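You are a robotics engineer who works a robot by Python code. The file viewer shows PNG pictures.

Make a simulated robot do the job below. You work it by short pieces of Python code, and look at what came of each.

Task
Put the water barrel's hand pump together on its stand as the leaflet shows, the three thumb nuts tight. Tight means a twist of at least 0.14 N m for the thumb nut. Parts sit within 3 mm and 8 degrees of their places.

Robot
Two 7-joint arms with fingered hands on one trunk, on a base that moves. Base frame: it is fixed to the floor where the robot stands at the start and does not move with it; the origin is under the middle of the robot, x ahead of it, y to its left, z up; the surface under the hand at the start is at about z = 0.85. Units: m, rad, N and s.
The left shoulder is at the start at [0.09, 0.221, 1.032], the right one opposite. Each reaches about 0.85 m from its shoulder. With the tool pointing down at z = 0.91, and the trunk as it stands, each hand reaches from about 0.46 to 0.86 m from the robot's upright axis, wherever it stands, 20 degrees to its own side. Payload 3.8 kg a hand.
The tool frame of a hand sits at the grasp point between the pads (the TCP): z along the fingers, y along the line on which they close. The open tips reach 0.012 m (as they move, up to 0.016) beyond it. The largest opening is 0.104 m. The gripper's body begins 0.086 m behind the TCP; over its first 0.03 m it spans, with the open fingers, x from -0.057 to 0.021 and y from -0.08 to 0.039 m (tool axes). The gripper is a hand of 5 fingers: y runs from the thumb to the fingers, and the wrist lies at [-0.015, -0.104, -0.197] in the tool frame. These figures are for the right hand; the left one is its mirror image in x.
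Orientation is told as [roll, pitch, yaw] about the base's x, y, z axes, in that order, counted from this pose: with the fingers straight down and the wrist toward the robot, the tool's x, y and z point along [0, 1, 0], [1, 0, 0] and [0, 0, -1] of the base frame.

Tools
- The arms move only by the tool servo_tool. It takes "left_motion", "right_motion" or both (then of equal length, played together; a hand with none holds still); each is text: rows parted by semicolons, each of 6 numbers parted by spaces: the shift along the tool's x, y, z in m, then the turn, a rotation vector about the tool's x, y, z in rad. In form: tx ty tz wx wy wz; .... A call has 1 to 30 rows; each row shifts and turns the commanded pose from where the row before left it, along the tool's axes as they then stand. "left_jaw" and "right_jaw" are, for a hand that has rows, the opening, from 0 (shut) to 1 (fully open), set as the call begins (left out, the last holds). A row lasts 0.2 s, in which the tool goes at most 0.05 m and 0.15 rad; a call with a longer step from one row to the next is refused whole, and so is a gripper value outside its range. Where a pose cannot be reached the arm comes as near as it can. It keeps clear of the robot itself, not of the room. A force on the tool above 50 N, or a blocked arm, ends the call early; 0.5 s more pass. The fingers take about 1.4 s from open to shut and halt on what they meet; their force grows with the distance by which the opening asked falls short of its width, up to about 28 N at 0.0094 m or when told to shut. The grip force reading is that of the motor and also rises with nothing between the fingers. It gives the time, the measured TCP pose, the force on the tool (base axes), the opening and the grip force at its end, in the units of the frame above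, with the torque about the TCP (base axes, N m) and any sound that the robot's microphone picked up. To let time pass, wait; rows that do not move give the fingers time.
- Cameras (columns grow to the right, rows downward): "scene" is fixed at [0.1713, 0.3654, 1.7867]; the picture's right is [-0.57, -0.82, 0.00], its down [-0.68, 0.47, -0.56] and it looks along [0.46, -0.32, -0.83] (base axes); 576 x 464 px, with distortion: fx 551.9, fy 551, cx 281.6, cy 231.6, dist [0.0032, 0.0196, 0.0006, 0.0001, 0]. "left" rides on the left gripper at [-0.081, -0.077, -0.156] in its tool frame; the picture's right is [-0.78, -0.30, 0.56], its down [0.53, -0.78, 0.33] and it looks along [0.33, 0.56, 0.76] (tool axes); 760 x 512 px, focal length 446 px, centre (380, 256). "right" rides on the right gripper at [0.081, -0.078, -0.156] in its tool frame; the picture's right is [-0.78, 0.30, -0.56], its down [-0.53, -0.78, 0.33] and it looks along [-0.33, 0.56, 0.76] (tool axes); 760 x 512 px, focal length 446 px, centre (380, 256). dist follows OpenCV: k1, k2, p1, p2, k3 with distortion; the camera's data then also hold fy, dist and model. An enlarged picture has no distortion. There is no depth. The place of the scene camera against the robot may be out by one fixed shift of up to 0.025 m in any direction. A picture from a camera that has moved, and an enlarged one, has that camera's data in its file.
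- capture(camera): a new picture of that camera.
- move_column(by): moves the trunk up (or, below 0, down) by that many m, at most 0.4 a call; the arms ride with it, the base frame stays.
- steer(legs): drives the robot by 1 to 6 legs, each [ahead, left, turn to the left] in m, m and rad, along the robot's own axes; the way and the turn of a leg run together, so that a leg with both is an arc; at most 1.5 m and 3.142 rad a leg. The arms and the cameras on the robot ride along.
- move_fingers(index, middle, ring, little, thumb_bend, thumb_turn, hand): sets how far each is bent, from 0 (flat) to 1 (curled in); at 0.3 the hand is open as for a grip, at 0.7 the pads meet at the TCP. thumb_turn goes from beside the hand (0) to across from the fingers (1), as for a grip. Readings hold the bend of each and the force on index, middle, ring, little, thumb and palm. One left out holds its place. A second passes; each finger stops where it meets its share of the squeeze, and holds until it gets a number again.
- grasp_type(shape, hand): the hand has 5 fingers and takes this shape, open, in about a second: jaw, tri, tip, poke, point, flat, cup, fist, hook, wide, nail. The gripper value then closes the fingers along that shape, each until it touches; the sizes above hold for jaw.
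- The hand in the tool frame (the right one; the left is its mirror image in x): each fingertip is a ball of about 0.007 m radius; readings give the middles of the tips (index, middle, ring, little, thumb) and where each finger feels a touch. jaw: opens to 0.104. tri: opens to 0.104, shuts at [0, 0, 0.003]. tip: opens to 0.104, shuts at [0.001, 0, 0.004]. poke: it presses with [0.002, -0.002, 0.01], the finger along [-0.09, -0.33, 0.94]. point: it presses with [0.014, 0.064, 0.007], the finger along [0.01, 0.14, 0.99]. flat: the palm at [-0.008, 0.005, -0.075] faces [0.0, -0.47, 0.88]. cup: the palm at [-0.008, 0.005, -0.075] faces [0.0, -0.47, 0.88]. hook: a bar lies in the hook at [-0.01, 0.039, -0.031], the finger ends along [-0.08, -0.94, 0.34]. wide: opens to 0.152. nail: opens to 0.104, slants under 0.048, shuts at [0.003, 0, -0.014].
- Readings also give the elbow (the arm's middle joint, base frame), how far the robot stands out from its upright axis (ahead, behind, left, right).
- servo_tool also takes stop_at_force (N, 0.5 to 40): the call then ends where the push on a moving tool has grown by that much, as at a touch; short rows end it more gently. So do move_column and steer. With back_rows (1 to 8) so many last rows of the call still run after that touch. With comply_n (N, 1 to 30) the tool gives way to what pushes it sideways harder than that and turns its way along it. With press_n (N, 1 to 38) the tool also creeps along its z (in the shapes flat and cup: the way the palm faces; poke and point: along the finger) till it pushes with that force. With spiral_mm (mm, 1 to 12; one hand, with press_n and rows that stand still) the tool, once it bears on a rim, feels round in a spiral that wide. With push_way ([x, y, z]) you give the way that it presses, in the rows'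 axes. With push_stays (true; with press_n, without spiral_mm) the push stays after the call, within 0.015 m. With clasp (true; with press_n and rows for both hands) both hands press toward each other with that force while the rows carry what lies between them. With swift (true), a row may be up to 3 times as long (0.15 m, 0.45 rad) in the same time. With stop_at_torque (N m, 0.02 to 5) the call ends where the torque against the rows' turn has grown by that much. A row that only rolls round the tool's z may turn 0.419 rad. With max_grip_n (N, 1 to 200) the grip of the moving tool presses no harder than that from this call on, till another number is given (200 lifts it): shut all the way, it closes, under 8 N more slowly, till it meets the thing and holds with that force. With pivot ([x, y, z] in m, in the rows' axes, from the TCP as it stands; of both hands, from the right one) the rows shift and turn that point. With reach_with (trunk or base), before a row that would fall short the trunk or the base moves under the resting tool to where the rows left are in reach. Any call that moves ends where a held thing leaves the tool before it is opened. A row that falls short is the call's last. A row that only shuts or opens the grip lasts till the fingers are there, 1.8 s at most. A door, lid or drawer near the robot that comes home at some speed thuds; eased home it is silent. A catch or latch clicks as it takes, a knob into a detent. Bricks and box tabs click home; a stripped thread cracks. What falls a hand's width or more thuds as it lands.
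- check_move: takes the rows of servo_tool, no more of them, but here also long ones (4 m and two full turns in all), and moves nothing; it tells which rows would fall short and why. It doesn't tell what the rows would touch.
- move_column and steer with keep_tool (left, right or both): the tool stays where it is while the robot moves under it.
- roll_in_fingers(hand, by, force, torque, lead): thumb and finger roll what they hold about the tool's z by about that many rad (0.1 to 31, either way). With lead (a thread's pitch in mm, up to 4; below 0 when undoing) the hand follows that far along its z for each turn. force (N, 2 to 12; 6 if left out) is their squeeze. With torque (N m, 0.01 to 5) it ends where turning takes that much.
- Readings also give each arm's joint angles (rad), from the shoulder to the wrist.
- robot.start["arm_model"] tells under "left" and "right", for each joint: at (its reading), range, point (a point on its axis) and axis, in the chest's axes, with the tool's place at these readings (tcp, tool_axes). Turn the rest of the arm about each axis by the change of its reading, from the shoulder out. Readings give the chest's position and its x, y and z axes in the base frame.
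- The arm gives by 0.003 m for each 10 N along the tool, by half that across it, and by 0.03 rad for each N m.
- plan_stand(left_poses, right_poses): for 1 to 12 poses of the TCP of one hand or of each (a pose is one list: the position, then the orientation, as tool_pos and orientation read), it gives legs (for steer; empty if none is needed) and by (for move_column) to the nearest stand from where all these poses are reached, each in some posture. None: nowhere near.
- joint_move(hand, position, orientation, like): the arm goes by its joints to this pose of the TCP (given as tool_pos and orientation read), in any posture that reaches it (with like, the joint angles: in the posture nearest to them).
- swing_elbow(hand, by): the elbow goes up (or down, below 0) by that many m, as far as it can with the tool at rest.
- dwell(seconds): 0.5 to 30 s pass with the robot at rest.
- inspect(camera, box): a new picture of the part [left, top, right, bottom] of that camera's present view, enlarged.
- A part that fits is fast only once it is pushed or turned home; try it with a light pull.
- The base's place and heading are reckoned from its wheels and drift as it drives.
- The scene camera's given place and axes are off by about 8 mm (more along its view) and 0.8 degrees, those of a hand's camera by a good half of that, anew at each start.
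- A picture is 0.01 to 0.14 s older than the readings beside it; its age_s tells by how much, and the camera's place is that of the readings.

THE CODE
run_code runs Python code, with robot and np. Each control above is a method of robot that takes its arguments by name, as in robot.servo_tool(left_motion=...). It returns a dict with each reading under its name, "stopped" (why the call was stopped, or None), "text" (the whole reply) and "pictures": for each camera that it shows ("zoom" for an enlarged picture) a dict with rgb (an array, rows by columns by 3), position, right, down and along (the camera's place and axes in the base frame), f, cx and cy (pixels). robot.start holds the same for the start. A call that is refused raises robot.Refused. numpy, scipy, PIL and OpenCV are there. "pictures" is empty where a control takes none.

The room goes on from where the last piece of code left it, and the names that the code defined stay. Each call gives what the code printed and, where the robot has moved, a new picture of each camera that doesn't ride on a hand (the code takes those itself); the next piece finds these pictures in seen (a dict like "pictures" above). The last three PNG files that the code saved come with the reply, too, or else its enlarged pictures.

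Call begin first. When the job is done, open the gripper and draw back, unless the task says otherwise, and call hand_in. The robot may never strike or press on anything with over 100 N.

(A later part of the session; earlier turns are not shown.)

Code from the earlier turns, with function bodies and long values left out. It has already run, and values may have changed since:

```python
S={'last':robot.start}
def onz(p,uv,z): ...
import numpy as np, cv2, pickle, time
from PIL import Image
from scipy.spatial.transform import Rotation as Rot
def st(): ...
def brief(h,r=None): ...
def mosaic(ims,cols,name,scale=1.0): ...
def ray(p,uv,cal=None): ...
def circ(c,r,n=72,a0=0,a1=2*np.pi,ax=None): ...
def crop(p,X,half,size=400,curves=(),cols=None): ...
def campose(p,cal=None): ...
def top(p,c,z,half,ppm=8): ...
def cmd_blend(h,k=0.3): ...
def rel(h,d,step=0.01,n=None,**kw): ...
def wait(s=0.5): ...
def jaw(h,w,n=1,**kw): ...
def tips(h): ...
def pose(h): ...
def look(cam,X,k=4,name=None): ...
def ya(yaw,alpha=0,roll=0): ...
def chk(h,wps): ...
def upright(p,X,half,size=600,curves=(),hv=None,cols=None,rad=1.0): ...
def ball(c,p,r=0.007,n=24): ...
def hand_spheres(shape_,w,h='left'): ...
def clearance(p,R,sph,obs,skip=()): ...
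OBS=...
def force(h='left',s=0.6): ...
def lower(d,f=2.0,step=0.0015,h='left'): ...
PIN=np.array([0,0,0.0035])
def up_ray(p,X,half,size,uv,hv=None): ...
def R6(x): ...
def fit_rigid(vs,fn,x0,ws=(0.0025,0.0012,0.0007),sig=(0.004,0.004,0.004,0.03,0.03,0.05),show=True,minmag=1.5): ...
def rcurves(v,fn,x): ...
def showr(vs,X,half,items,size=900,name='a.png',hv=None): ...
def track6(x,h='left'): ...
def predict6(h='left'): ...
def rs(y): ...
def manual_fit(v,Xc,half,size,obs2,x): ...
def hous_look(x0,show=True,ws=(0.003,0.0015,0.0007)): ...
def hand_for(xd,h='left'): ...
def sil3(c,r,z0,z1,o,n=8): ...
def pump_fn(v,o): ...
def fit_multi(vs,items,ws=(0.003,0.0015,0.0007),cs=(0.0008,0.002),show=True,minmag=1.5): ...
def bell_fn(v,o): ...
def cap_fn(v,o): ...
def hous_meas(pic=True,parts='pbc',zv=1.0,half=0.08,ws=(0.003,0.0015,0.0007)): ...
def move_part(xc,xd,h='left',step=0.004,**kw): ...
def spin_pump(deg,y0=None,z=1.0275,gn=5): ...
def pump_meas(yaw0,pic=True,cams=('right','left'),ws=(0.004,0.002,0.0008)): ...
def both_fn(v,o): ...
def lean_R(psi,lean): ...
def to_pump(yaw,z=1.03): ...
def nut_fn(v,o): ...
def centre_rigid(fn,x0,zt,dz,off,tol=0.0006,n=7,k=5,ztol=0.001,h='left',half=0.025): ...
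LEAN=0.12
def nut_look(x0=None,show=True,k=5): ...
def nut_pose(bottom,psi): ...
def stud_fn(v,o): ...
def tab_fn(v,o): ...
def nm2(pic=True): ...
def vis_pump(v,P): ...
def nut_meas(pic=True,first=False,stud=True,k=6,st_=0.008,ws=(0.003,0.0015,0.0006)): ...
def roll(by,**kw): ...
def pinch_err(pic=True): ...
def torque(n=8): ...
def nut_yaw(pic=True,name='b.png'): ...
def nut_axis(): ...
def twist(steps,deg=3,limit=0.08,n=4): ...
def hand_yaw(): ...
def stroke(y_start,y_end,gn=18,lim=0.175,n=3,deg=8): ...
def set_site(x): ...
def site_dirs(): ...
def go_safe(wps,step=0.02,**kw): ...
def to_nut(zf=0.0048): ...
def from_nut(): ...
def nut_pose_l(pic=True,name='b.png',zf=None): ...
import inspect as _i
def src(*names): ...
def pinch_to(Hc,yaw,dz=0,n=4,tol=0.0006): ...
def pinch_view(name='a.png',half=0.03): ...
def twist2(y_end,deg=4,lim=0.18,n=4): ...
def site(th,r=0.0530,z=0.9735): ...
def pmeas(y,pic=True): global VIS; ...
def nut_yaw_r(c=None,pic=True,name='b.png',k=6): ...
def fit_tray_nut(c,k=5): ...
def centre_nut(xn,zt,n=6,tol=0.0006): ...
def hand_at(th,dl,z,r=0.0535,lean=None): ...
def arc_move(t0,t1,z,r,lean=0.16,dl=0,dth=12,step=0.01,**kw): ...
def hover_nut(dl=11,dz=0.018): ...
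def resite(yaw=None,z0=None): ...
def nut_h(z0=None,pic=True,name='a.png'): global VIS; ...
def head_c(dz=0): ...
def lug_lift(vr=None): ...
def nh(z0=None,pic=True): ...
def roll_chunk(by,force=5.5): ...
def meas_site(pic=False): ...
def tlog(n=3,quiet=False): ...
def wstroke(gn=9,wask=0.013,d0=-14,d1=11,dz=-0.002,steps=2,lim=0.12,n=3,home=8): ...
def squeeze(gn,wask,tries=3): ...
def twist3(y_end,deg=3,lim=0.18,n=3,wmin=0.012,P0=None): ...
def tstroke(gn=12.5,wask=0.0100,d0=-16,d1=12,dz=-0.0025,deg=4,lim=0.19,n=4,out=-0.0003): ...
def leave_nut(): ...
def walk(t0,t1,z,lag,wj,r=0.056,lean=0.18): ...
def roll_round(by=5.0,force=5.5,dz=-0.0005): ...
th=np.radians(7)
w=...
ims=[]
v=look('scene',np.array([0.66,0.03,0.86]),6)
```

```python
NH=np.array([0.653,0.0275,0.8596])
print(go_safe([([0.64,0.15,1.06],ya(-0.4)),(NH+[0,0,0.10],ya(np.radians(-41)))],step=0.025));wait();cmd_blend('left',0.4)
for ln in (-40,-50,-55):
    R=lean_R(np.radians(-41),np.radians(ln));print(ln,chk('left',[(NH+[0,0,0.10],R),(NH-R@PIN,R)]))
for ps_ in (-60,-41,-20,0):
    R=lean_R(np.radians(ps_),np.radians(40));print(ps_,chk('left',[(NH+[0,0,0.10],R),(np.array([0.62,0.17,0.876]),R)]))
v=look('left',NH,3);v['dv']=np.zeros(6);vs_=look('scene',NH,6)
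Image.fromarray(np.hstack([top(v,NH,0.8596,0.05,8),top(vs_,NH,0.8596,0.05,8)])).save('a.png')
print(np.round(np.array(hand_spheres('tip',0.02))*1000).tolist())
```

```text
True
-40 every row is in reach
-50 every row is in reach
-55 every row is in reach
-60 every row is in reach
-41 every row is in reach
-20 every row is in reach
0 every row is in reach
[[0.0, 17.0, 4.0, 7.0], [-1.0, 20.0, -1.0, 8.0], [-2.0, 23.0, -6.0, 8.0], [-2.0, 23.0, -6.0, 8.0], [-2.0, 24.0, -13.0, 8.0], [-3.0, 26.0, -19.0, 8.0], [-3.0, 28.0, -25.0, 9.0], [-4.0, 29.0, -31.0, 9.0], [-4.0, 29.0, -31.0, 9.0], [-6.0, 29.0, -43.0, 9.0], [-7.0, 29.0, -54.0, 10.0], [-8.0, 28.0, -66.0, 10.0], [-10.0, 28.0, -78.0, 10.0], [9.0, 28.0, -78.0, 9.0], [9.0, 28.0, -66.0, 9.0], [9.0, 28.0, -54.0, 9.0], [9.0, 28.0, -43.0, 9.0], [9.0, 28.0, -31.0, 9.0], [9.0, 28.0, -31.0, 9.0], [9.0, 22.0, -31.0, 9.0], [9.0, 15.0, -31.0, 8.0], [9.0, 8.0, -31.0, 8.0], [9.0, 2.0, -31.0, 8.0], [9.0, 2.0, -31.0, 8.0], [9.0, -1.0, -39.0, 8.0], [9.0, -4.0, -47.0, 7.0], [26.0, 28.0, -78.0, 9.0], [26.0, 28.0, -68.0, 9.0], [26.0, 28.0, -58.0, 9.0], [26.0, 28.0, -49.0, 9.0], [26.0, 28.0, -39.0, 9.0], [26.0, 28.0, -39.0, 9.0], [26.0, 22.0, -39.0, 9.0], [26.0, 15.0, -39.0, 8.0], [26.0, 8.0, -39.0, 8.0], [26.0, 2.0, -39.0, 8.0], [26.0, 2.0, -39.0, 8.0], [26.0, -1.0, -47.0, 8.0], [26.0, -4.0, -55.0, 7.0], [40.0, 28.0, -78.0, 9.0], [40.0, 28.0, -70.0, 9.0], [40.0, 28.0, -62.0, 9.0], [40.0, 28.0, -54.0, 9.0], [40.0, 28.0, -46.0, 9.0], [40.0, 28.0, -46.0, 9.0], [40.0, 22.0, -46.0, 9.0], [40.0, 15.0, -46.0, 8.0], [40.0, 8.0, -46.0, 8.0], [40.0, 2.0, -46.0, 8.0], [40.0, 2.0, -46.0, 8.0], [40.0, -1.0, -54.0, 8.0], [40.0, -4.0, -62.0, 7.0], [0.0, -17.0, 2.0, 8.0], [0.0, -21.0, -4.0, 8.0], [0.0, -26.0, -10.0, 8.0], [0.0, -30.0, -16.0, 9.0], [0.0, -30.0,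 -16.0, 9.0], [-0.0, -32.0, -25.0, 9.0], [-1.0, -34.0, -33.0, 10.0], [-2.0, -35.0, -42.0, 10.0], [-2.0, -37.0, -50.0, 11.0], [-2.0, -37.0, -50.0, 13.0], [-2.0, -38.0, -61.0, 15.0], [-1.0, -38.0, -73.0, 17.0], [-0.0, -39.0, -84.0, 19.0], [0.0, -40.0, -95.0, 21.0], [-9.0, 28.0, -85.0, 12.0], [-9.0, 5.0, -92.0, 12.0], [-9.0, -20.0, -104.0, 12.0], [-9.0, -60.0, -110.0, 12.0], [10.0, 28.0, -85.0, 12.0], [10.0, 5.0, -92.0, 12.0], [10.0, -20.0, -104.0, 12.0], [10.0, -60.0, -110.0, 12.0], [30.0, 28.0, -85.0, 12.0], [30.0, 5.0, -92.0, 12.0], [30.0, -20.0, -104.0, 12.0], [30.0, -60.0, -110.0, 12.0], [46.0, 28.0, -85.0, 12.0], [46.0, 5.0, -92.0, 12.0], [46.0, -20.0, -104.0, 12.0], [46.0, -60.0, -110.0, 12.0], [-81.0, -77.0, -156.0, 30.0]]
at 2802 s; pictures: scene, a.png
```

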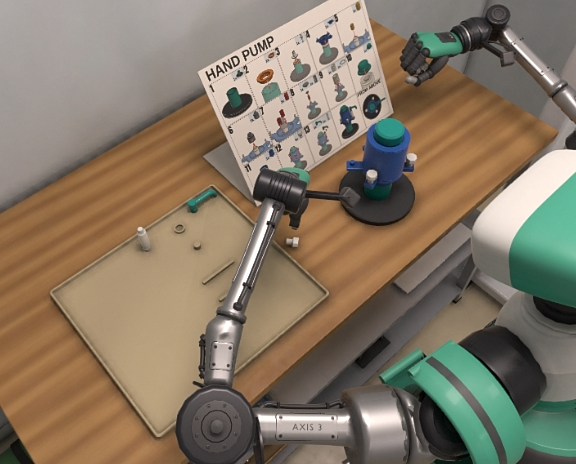

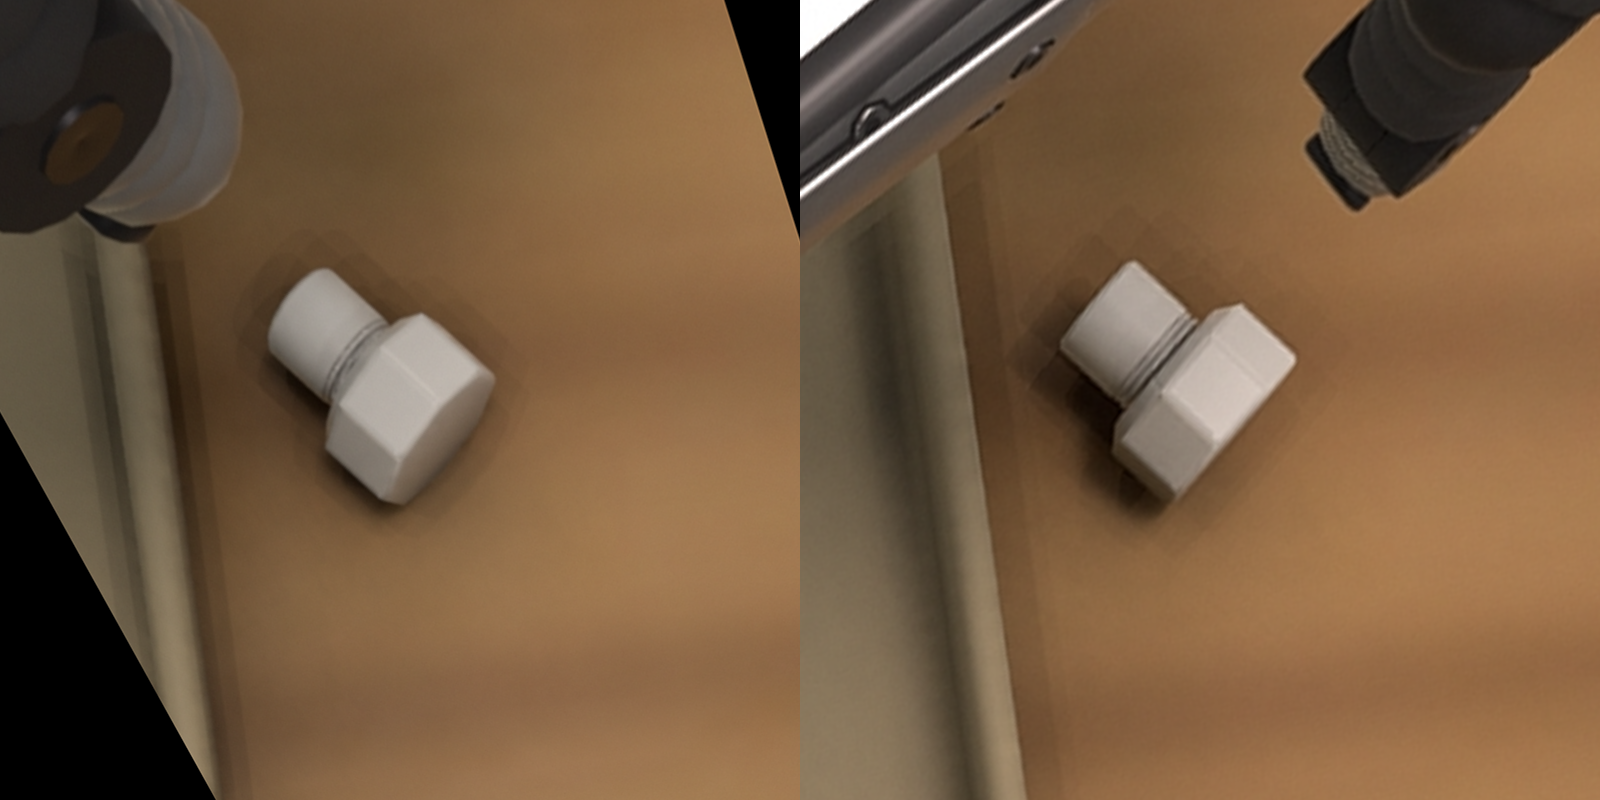

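```python
from scipy.spatial import ConvexHull
a8=np.arange(8)*np.pi/4
def ring8(r,z): return np.c_[r*np.cos(a8),r*np.sin(a8),np.full(8,z)]
HV8=np.vstack([ring8(0.0062,0.0114),ring8(0.0103,0.0139),ring8(0.0103,0.0233)])
def nut_fn2(v,o):
    d=np.array([0,0,0.015])-o;d/=np.linalg.norm(d);e1=np.cross(d,[0.3,0.5,0.81]);e1/=np.linalg.norm(e1);e2=np.cross(d,e1)
    pj=lambda P:np.c_[(P-o)@e1,(P-o)@e2]/((P-o)@d)[:,None]
    h=ConvexHull(pj(HV8));iv=h.vertices
    aa=np.linspace(0,2*np.pi,48,endpoint=False);SV=np.vstack([np.c_[0.006*np.cos(aa),0.006*np.sin(aa),np.full(48,z)] for z in (0.0002,0.0114)]);hs=ConvexHull(pj(SV))
    ins=lambda H,P,m:((pj(P)@H.equations[:,:2].T+H.equations[:,2])<m).all(1)
    P=[];T=[]
    for i,j in zip(iv,np.roll(iv,-1)):
        L=HV8[j]-HV8[i];n=max(1,int(np.linalg.norm(L)/0.0015))
        for s in (np.arange(n)+1)/(n+1): P.append(HV8[i]+s*L);T.append(L/np.linalg.norm(L))
    P=np.array(P);T=np.array(T);k=~ins(hs,P,0.003);out=[('head',(P[k],T[k]))]
    P=[];T=[];iv=hs.vertices
    for i,j in zip(iv,np.roll(iv,-1)):
        L=SV[j]-SV[i];n=max(1,int(np.linalg.norm(L)/0.0012))
        for s in (np.arange(n)+1)/(n+1): P.append(SV[i]+s*L);T.append(L/np.linalg.norm(L))
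    P=np.array(P);T=np.array(T);k=~ins(h,P,0.003)
    if k.any(): out.append(('shank',(P[k],T[k])))
    return out
print(type(nut_fn(v,np.array([0.05,0.05,0.15]))))
def lying(hc,hd):
    u=np.array([np.cos(hd),np.sin(hd),0]);ax=np.array([-u[1],u[0]])*np.pi/2;return np.r_[np.array(hc)-0.0187*u,ax,hd+np.pi/8]
xl=lying([0.6525,0.0265,0.861],np.radians(-132));vs_['dv']=np.zeros(6)
xl=fit_rigid([v,vs_],nut_fn2,xl,ws=(0.003,0.0015,0.0006),sig=(0.003,0.003,0.003,0.05,0.05,0.05))
showr([v,vs_],NH,0.03,[(nut_fn2,xl)],800);print(xl[:3]+R6(xl)@[0,0,0.0187],R6(xl)[:,2],np.degrees(np.arctan2(R6(xl)[1,2],R6(xl)[0,2])))
```

```text
<class 'list'>
pose [ 0.6657  0.0404  0.8567  1.1441 -1.072 ] yaw -109.41 lhead:0.12(33) lshank:0.09(40) shead:0.13(22) sshank:0.07(22)
[0.6529 0.0267 0.8568] [-0.6837 -0.7297  0.0029] -133.13587056229076
at 2802 s; pictures: a.png
```

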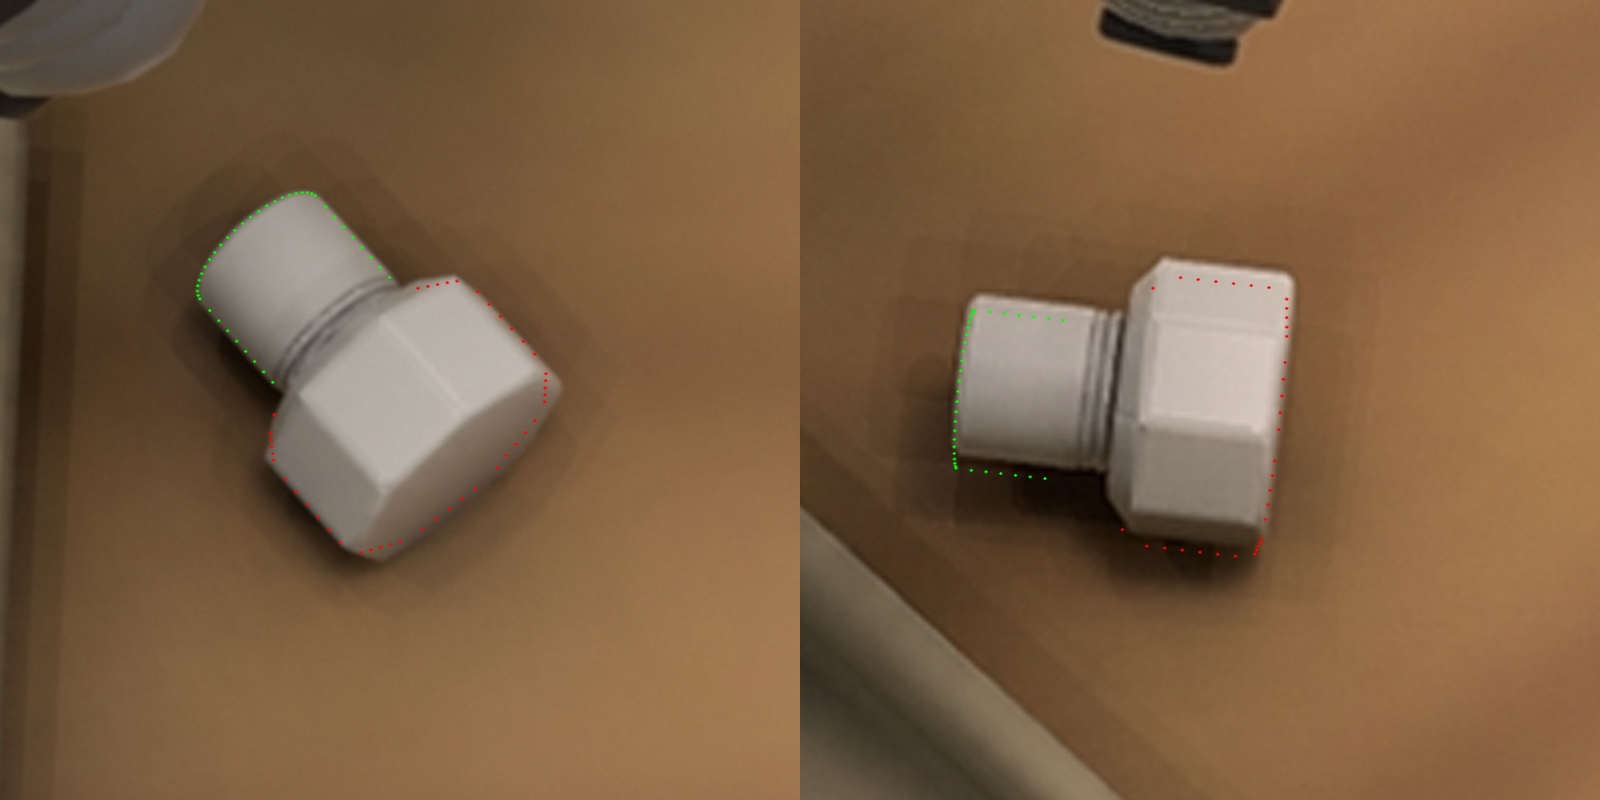

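```python
v=look('left',NH,6);res_=[]
for z0 in (0.860,0.863,0.866):
    v['dv']=np.zeros(6);o=campose(v)[0];hc=np.array([0.6522,0.0262,0.8596]);hc=o+(hc-o)*(z0-o[2])/(hc[2]-o[2])
    x=fit_rigid([v],nut_fn2,lying(hc,np.radians(-133)),ws=(0.0015,0.0008,0.0004),sig=(0.003,0.003,0.003,0.05,0.05,0.05));res_.append(x)
    print(x[:3]+R6(x)@[0,0,0.0187],R6(x)[:,2],np.degrees(np.arctan2(R6(x)[1,2],R6(x)[0,2])))
xl=res_[1];vs_['dv']=np.zeros(6);showr([v,vs_],NH,0.03,[(nut_fn2,xl)],800)
```

```text
pose [ 0.6636  0.0398  0.8607  1.1284 -1.0628] yaw -109.02 lhead:0.15(33) lshank:0.04(40)
[0.6508 0.0262 0.8611] [-0.6855 -0.7278  0.0207] -133.2851616355843
pose [ 0.6634  0.0398  0.8612  1.1316 -1.0627] yaw -108.59 lhead:0.15(33) lshank:0.04(40)
[0.6506 0.0262 0.8616] [-0.6845 -0.7288  0.0184] -133.20293700444844
pose [ 0.663   0.0397  0.8621  1.1407 -1.0794] yaw -107.32 lhead:0.13(34) lshank:0.05(40)
[0.6502 0.0261 0.8621] [-0.6873 -0.7264  0.0003] -133.41712808435483
at 2802 s; pictures: a.png
```

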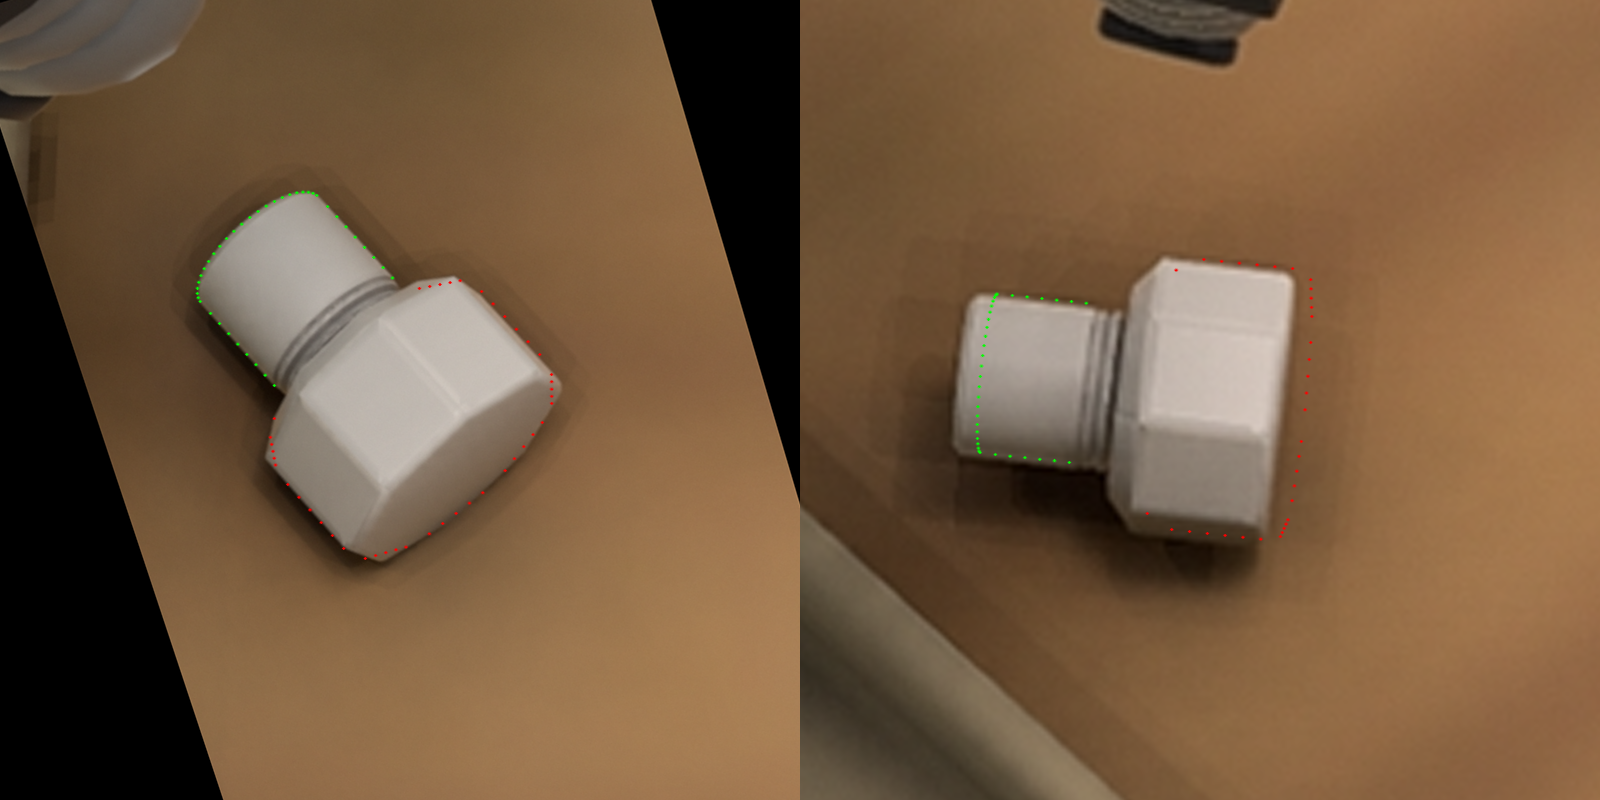

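```python
HL=np.array([0.6512,0.0265,0.862]);hd=np.radians(-133.3);RP=lean_R(hd+np.pi/2,np.radians(-50));xl=lying(HL,hd)
jaw('left',0.033,max_grip_n=3.5)
ok=go_safe([(HL+[0,0,0.09]-RP@PIN,RP)],step=0.01,rstep=0.06,stop_at_force=4);wait();cmd_blend('left',0.4);print(st()['left_elbow'])
if ok: ok=go_safe([(HL+[0,0,0.022]-RP@PIN,RP)],step=0.005,stop_at_force=2);wait();cmd_blend('left',0.3)
def lie_look(name='a.png'):
    v=look('left',HL,5);v['dv']=np.zeros(6);s=look('scene',HL,6);s['dv']=np.zeros(6);T=tips('left')
    x=fit_rigid([v],nut_fn2,xl,ws=(0.004,0.002,0.001,0.0005),sig=(0.002,0.002,0.002,0.01,0.01,0.03),show=False)
    mosaic([upright(w,HL+[0,0,0.005],0.04,800,[ball(T[i],w) for i in (0,4)]+rcurves(w,nut_fn2,x)) for w in (v,s)],2,name)
    p,R=pose('left');e=x[:3]+R6(x)@[0,0,0.0187]-(p+R@PIN);u=np.array([np.cos(hd),np.sin(hd),0]);print('head - pinch: along axis %.1f, across %.1f, z %.1f'%(e@u*1000,e@R[:,1]*1000,e[2]*1000));return x,e
print(ok,brief('left'));x,e=lie_look()
```

```text
[0.4094, 0.3095, 1.1115]
True left pos [0.6521 0.0229 0.8858] rpy [ 0.868  0.004 -0.754] F [0.6, -0.6, 0.3] T [0.01, 0.05, 0.01] w 0.0320 grip 0.0 ff [0.1, 0.0, 0.0, 0.1, 0.0, 0.0] stop=None
head - pinch: along axis 1.8, across -1.1, z -21.7
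at 2811 s; pictures: scene, a.png
```

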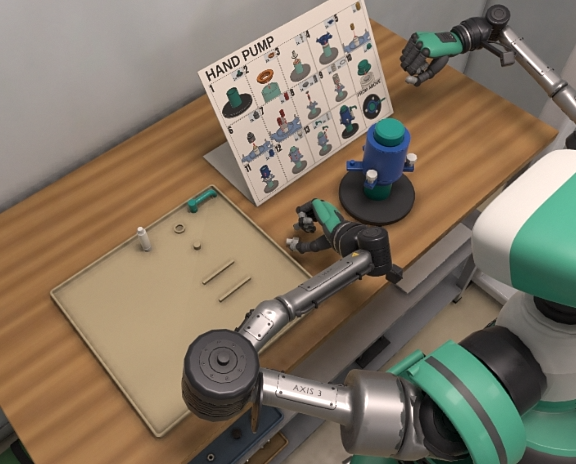

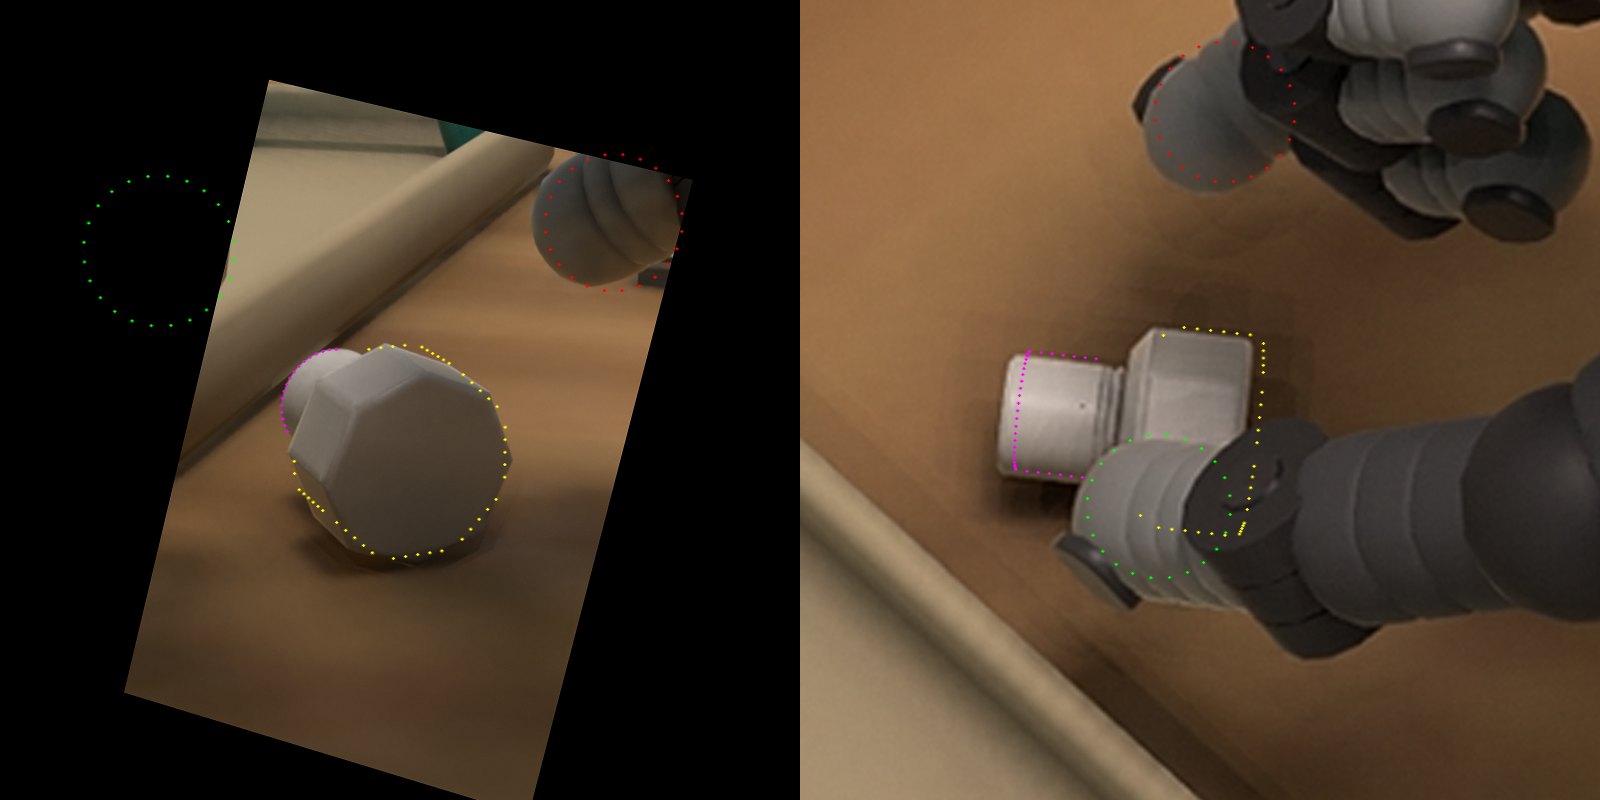

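```python
r=rel('left',[e[0],e[1],e[2]+0.008],step=0.003,stop_at_force=2);wait();x,e=lie_look()
r=rel('left',[0.7*e[0],0.7*e[1],e[2]+0.0005],step=0.0015,stop_at_force=1.5);wait();print(r['stopped'],force());x,e=lie_look()
```

```text
head - pinch: along axis -2.0, across -0.0, z -8.9
None [-0.33  0.1  -0.03]
head - pinch: along axis 2.3, across 0.1, z -0.6
at 2816 s; pictures: scene, a.png
```

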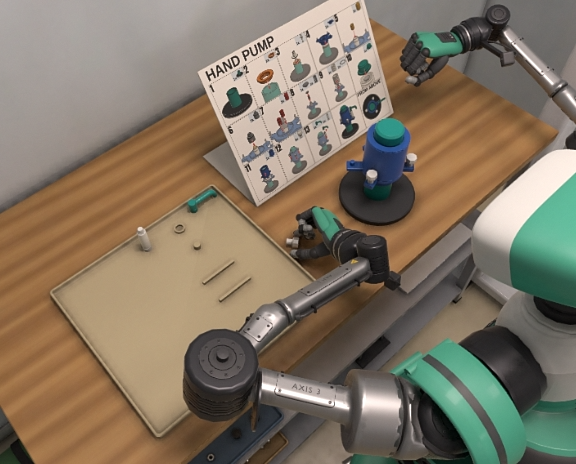

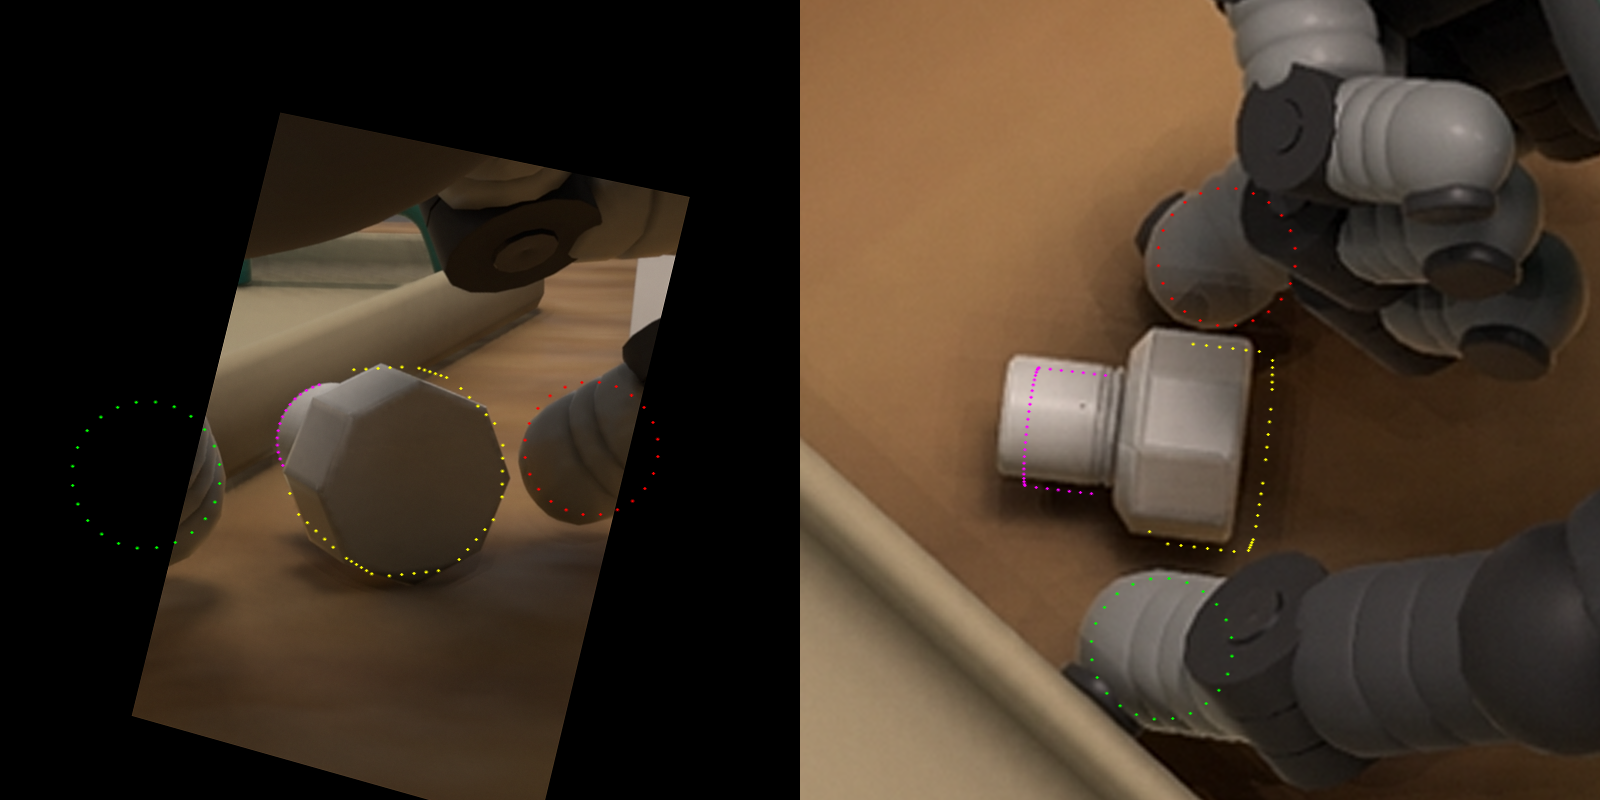

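```python
xl2=lying(HL,hd);xl2[5]+=np.pi/8
p,R=pose('left');xl2[:3]+=(p+R@PIN)-HL;track6(xl2)
jaw('left',0.0,max_grip_n=3.5);wait(1.0);wait(1.0);tlog(2)
rel('left',[0,0,0.012],step=0.003);rel('left',[0,0,0.06],step=0.008);wait();print(brief('left'))
def pred_gen():
    p,R=pose('left');t,Q=S['h6'];M=R@Q;a=M[:,2];ax=np.cross([0,0,1.],a);n=np.linalg.norm(ax);rv=ax/n*np.arctan2(n,a[2]);N=Rot.from_rotvec(rv).as_matrix().T@M
    return np.r_[p+R@t,rv[:2],np.arctan2(N[1,0],N[0,0])]
def held_look(sig=(0.002,0.002,0.002,0.08,0.08,0.1),scene=True):
    x=pred_gen();c=x[:3]+R6(x)@[0,0,0.013];v=look('left',c,4);v['dv']=np.zeros(6);vv=[v]
    if scene: s=look('scene',c,6);s['dv']=np.zeros(6);vv.append(s)
    x=fit_rigid([v],nut_fn2,x,ws=(0.003,0.0015,0.0006),sig=sig);track6(x);p,R=pose('left')
    print('head centre in tool',np.round(R.T@(x[:3]+R6(x)@[0,0,0.0187]-p)*1000,1),'axis in tool',np.round(S['h6'][1][:,2],3),'world',np.round(R6(x)[:,2],3))
    showr(vv,c,0.03,[(nut_fn2,x)],800);return x
x=held_look()
```

```text
yaw -43 Tz 0.010/-0.014 Fr 0.2 Fz 0.3 w 17.0/18.3 ff [3.2, 3.1] x [-1.   0.7]
left pos [0.6502 0.0237 0.9377] rpy [ 0.868  0.004 -0.754] F [0.8, 0.0, -1.0] T [-0.01, -0.03, 0.0] w 0.0170 grip 3.5 ff [3.2, 0.1, 0.1, 0.1, 3.2, 0.0] stop=None
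pose [ 0.6608  0.0412  0.9356  1.1631 -1.1142] yaw -83.41 lhead:0.12(38) lshank:0.04(9)
head centre in tool [-1.7 -2.2  2.5] axis in tool [-0.676 -0.012 -0.737] world [-0.691 -0.722 -0.04 ]
at 2824 s; pictures: scene, a.png
```

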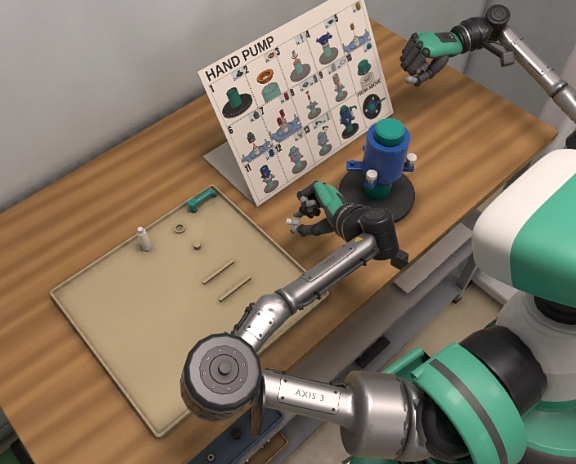

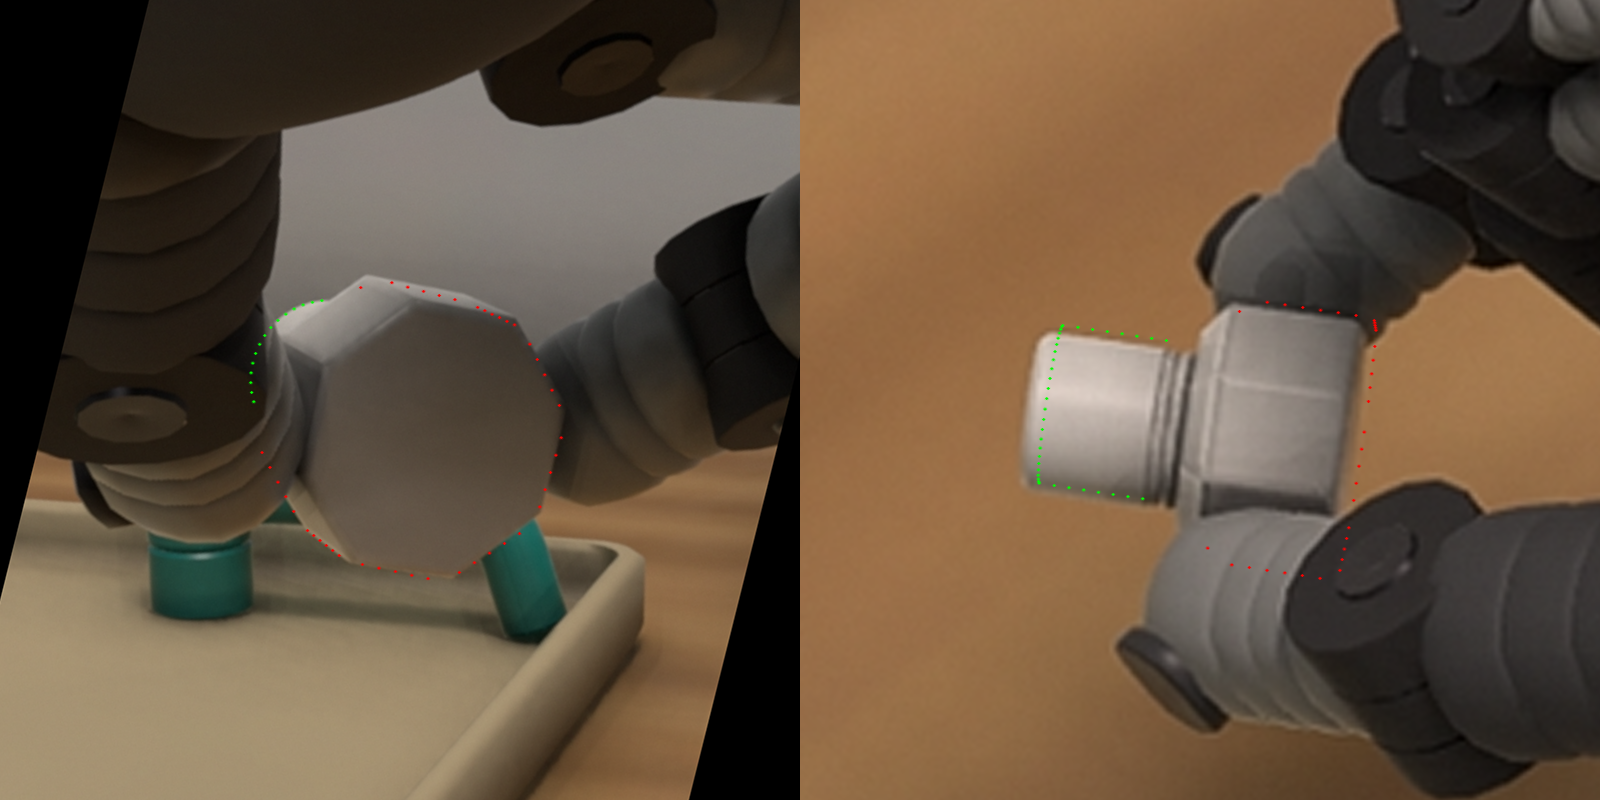

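```python
SPOT=np.array([0.735,0.112,0.8568]);ps_=hd+np.pi/2
ob={k:o for k,o in OBS.items() if k not in('nutA','nutC')}
Rs=lean_R(ps_,np.radians(41.5));print(clearance(SPOT+[0,0,0.0187]-Rs@PIN,Rs,hand_spheres('tip',0.033),ob))
w=[(np.array([0.67,0.07,0.96]),lean_R(ps_,np.radians(-20))),(np.array([0.70,0.10,0.96]),lean_R(ps_,np.radians(10))),(SPOT+[0,0,0.07]-Rs@PIN,Rs)]
ok=go_safe(w,step=0.01,rstep=0.05,stop_at_force=4);wait();cmd_blend('left',0.4);print(ok,brief('left'))
x=held_look()
c=x[:3]+[0,0,0.012];vr=look('right',c,6);vr['dv']=S['dvr'].copy();showr([vr],c,0.03,[(nut_fn2,x)],700,'b.png')
```

```text
[(np.float64(0.010609809266178844), 'rim'), (np.float64(0.01807200389658463), 'spout'), (np.float64(0.03382608592783896), 'springpeg'), (np.float64(0.03991266668066316), 'discsock'), (np.float64(0.04120040174671291), 'riser'), (np.float64(0.18634330848334338), 'holder')]
True left pos [0.7386 0.1115 0.929 ] rpy [-0.721 -0.001 -0.761] F [-0.8, 1.2, 0.0] T [0.02, 0.01, -0.01] w 0.0170 grip 3.6 ff [3.2, 0.1, 0.1, 0.1, 3.2, 0.0] stop=None
pose [ 0.7334  0.1132  0.9112 -0.0172 -0.0276] yaw -79.55 lhead:0.04(41) lshank:0.05(7)
head centre in tool [-2.8 -3.1  1.3] axis in tool [-0.665 -0.031 -0.746] world [-0.028  0.017  0.999]
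at 2833 s; pictures: scene, a.png, b.png
```

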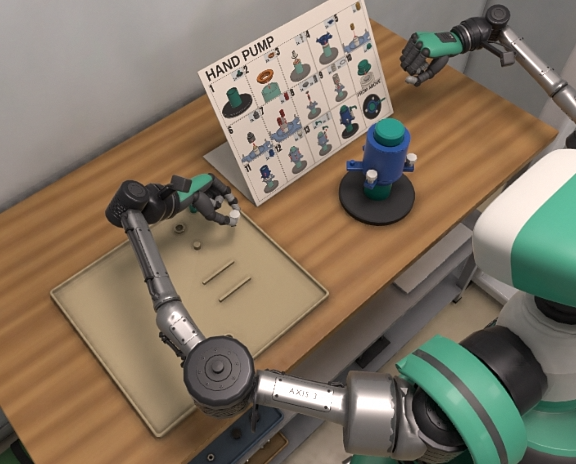

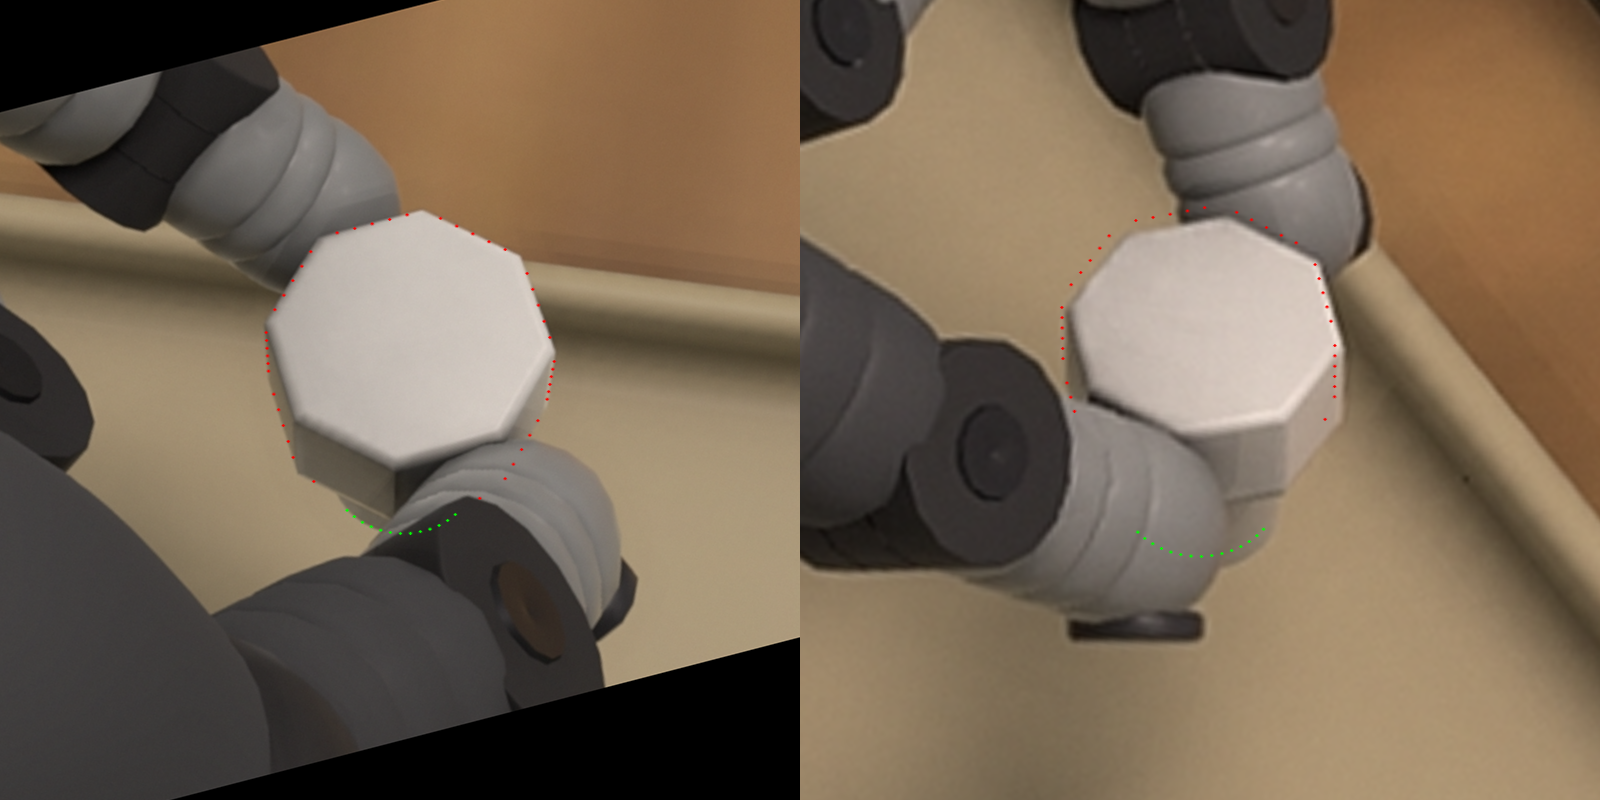

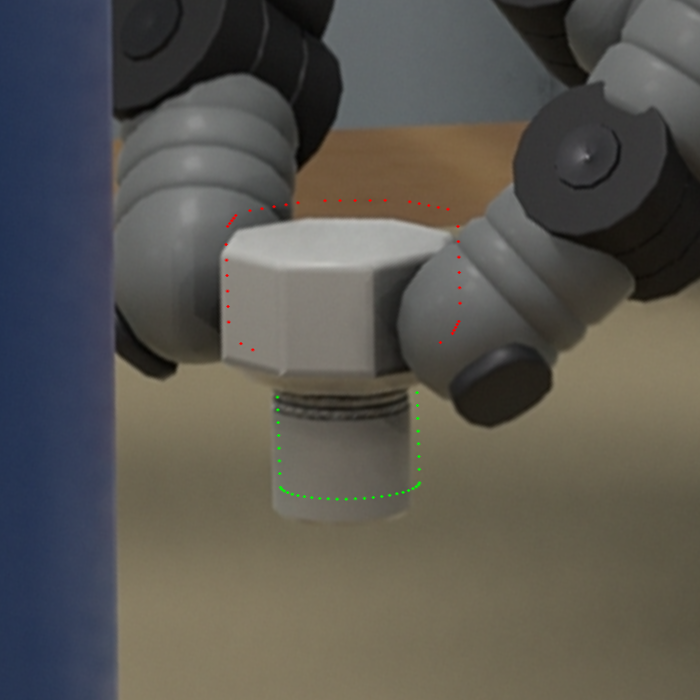

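```python
r=rel('left',[0,0,-0.043],step=0.005,stop_at_force=2);wait();print(r['stopped'],force())
r=lower(0.013,1.2,step=0.001);wait();print(force(),st()['left_finger forces'])
x=pred_gen();c=x[:3]+[0,0,0.012];vr=look('right',c,6);vr['dv']=S['dvr'].copy();s=look('scene',c,6);s['dv']=np.zeros(6);showr([vr,s],c,0.04,[(nut_fn2,x)],800);print(x)
```

```text
None [-0.35  0.01 -0.65]
lowered 10.1 mm stopped F [-0.24 -0.25  0.07] w 0.0168 [3.3, 0.0, 0.0, 0.0, 3.2, 0.1]
[-0.24  0.02  0.18] [3.4, 0.0, 0.0, 0.0, 3.4, 0.0]
[ 0.7345  0.1121  0.8589 -0.0172 -0.0276 -1.3885]
at 2841 s; pictures: scene, a.png
```

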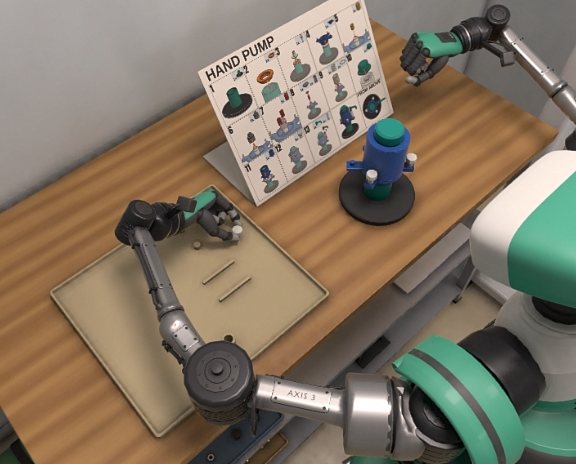

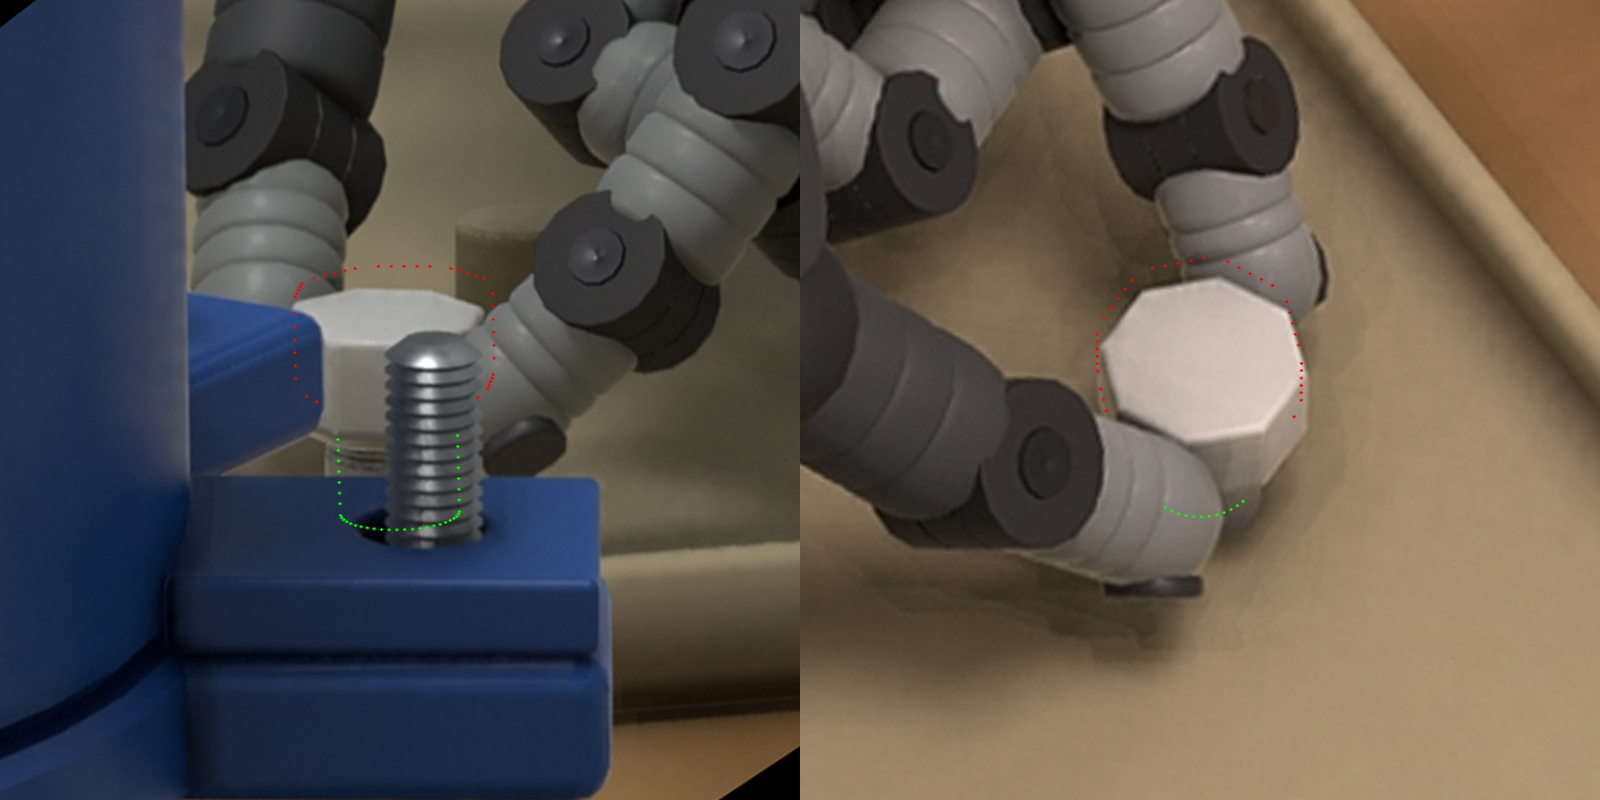

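```python
jaw('left',0.033);wait(1.0)
r=rel('left',[0,0,0.035],step=0.004,stop_at_force=2);wait()
Rn_=lean_R(np.radians(-20),LEAN)
ok=go_safe([(SPOT+[0,0,0.07]-Rn_@PIN,Rn_)],step=0.01,rstep=0.06);wait();cmd_blend('left',0.4)
go_safe([(SPOT+[0,0,0.05]-Rn_@PIN,Rn_)],step=0.006,stop_at_force=2);wait()
xn=fit_tray_nut(SPOT+[-0.001,0,0])
```

```text
39 [ 0.7331  0.1119  0.8568  0.     -0.0001  0.1851] 10.607806845939482
at 2852 s; pictures: scene, a.png
```

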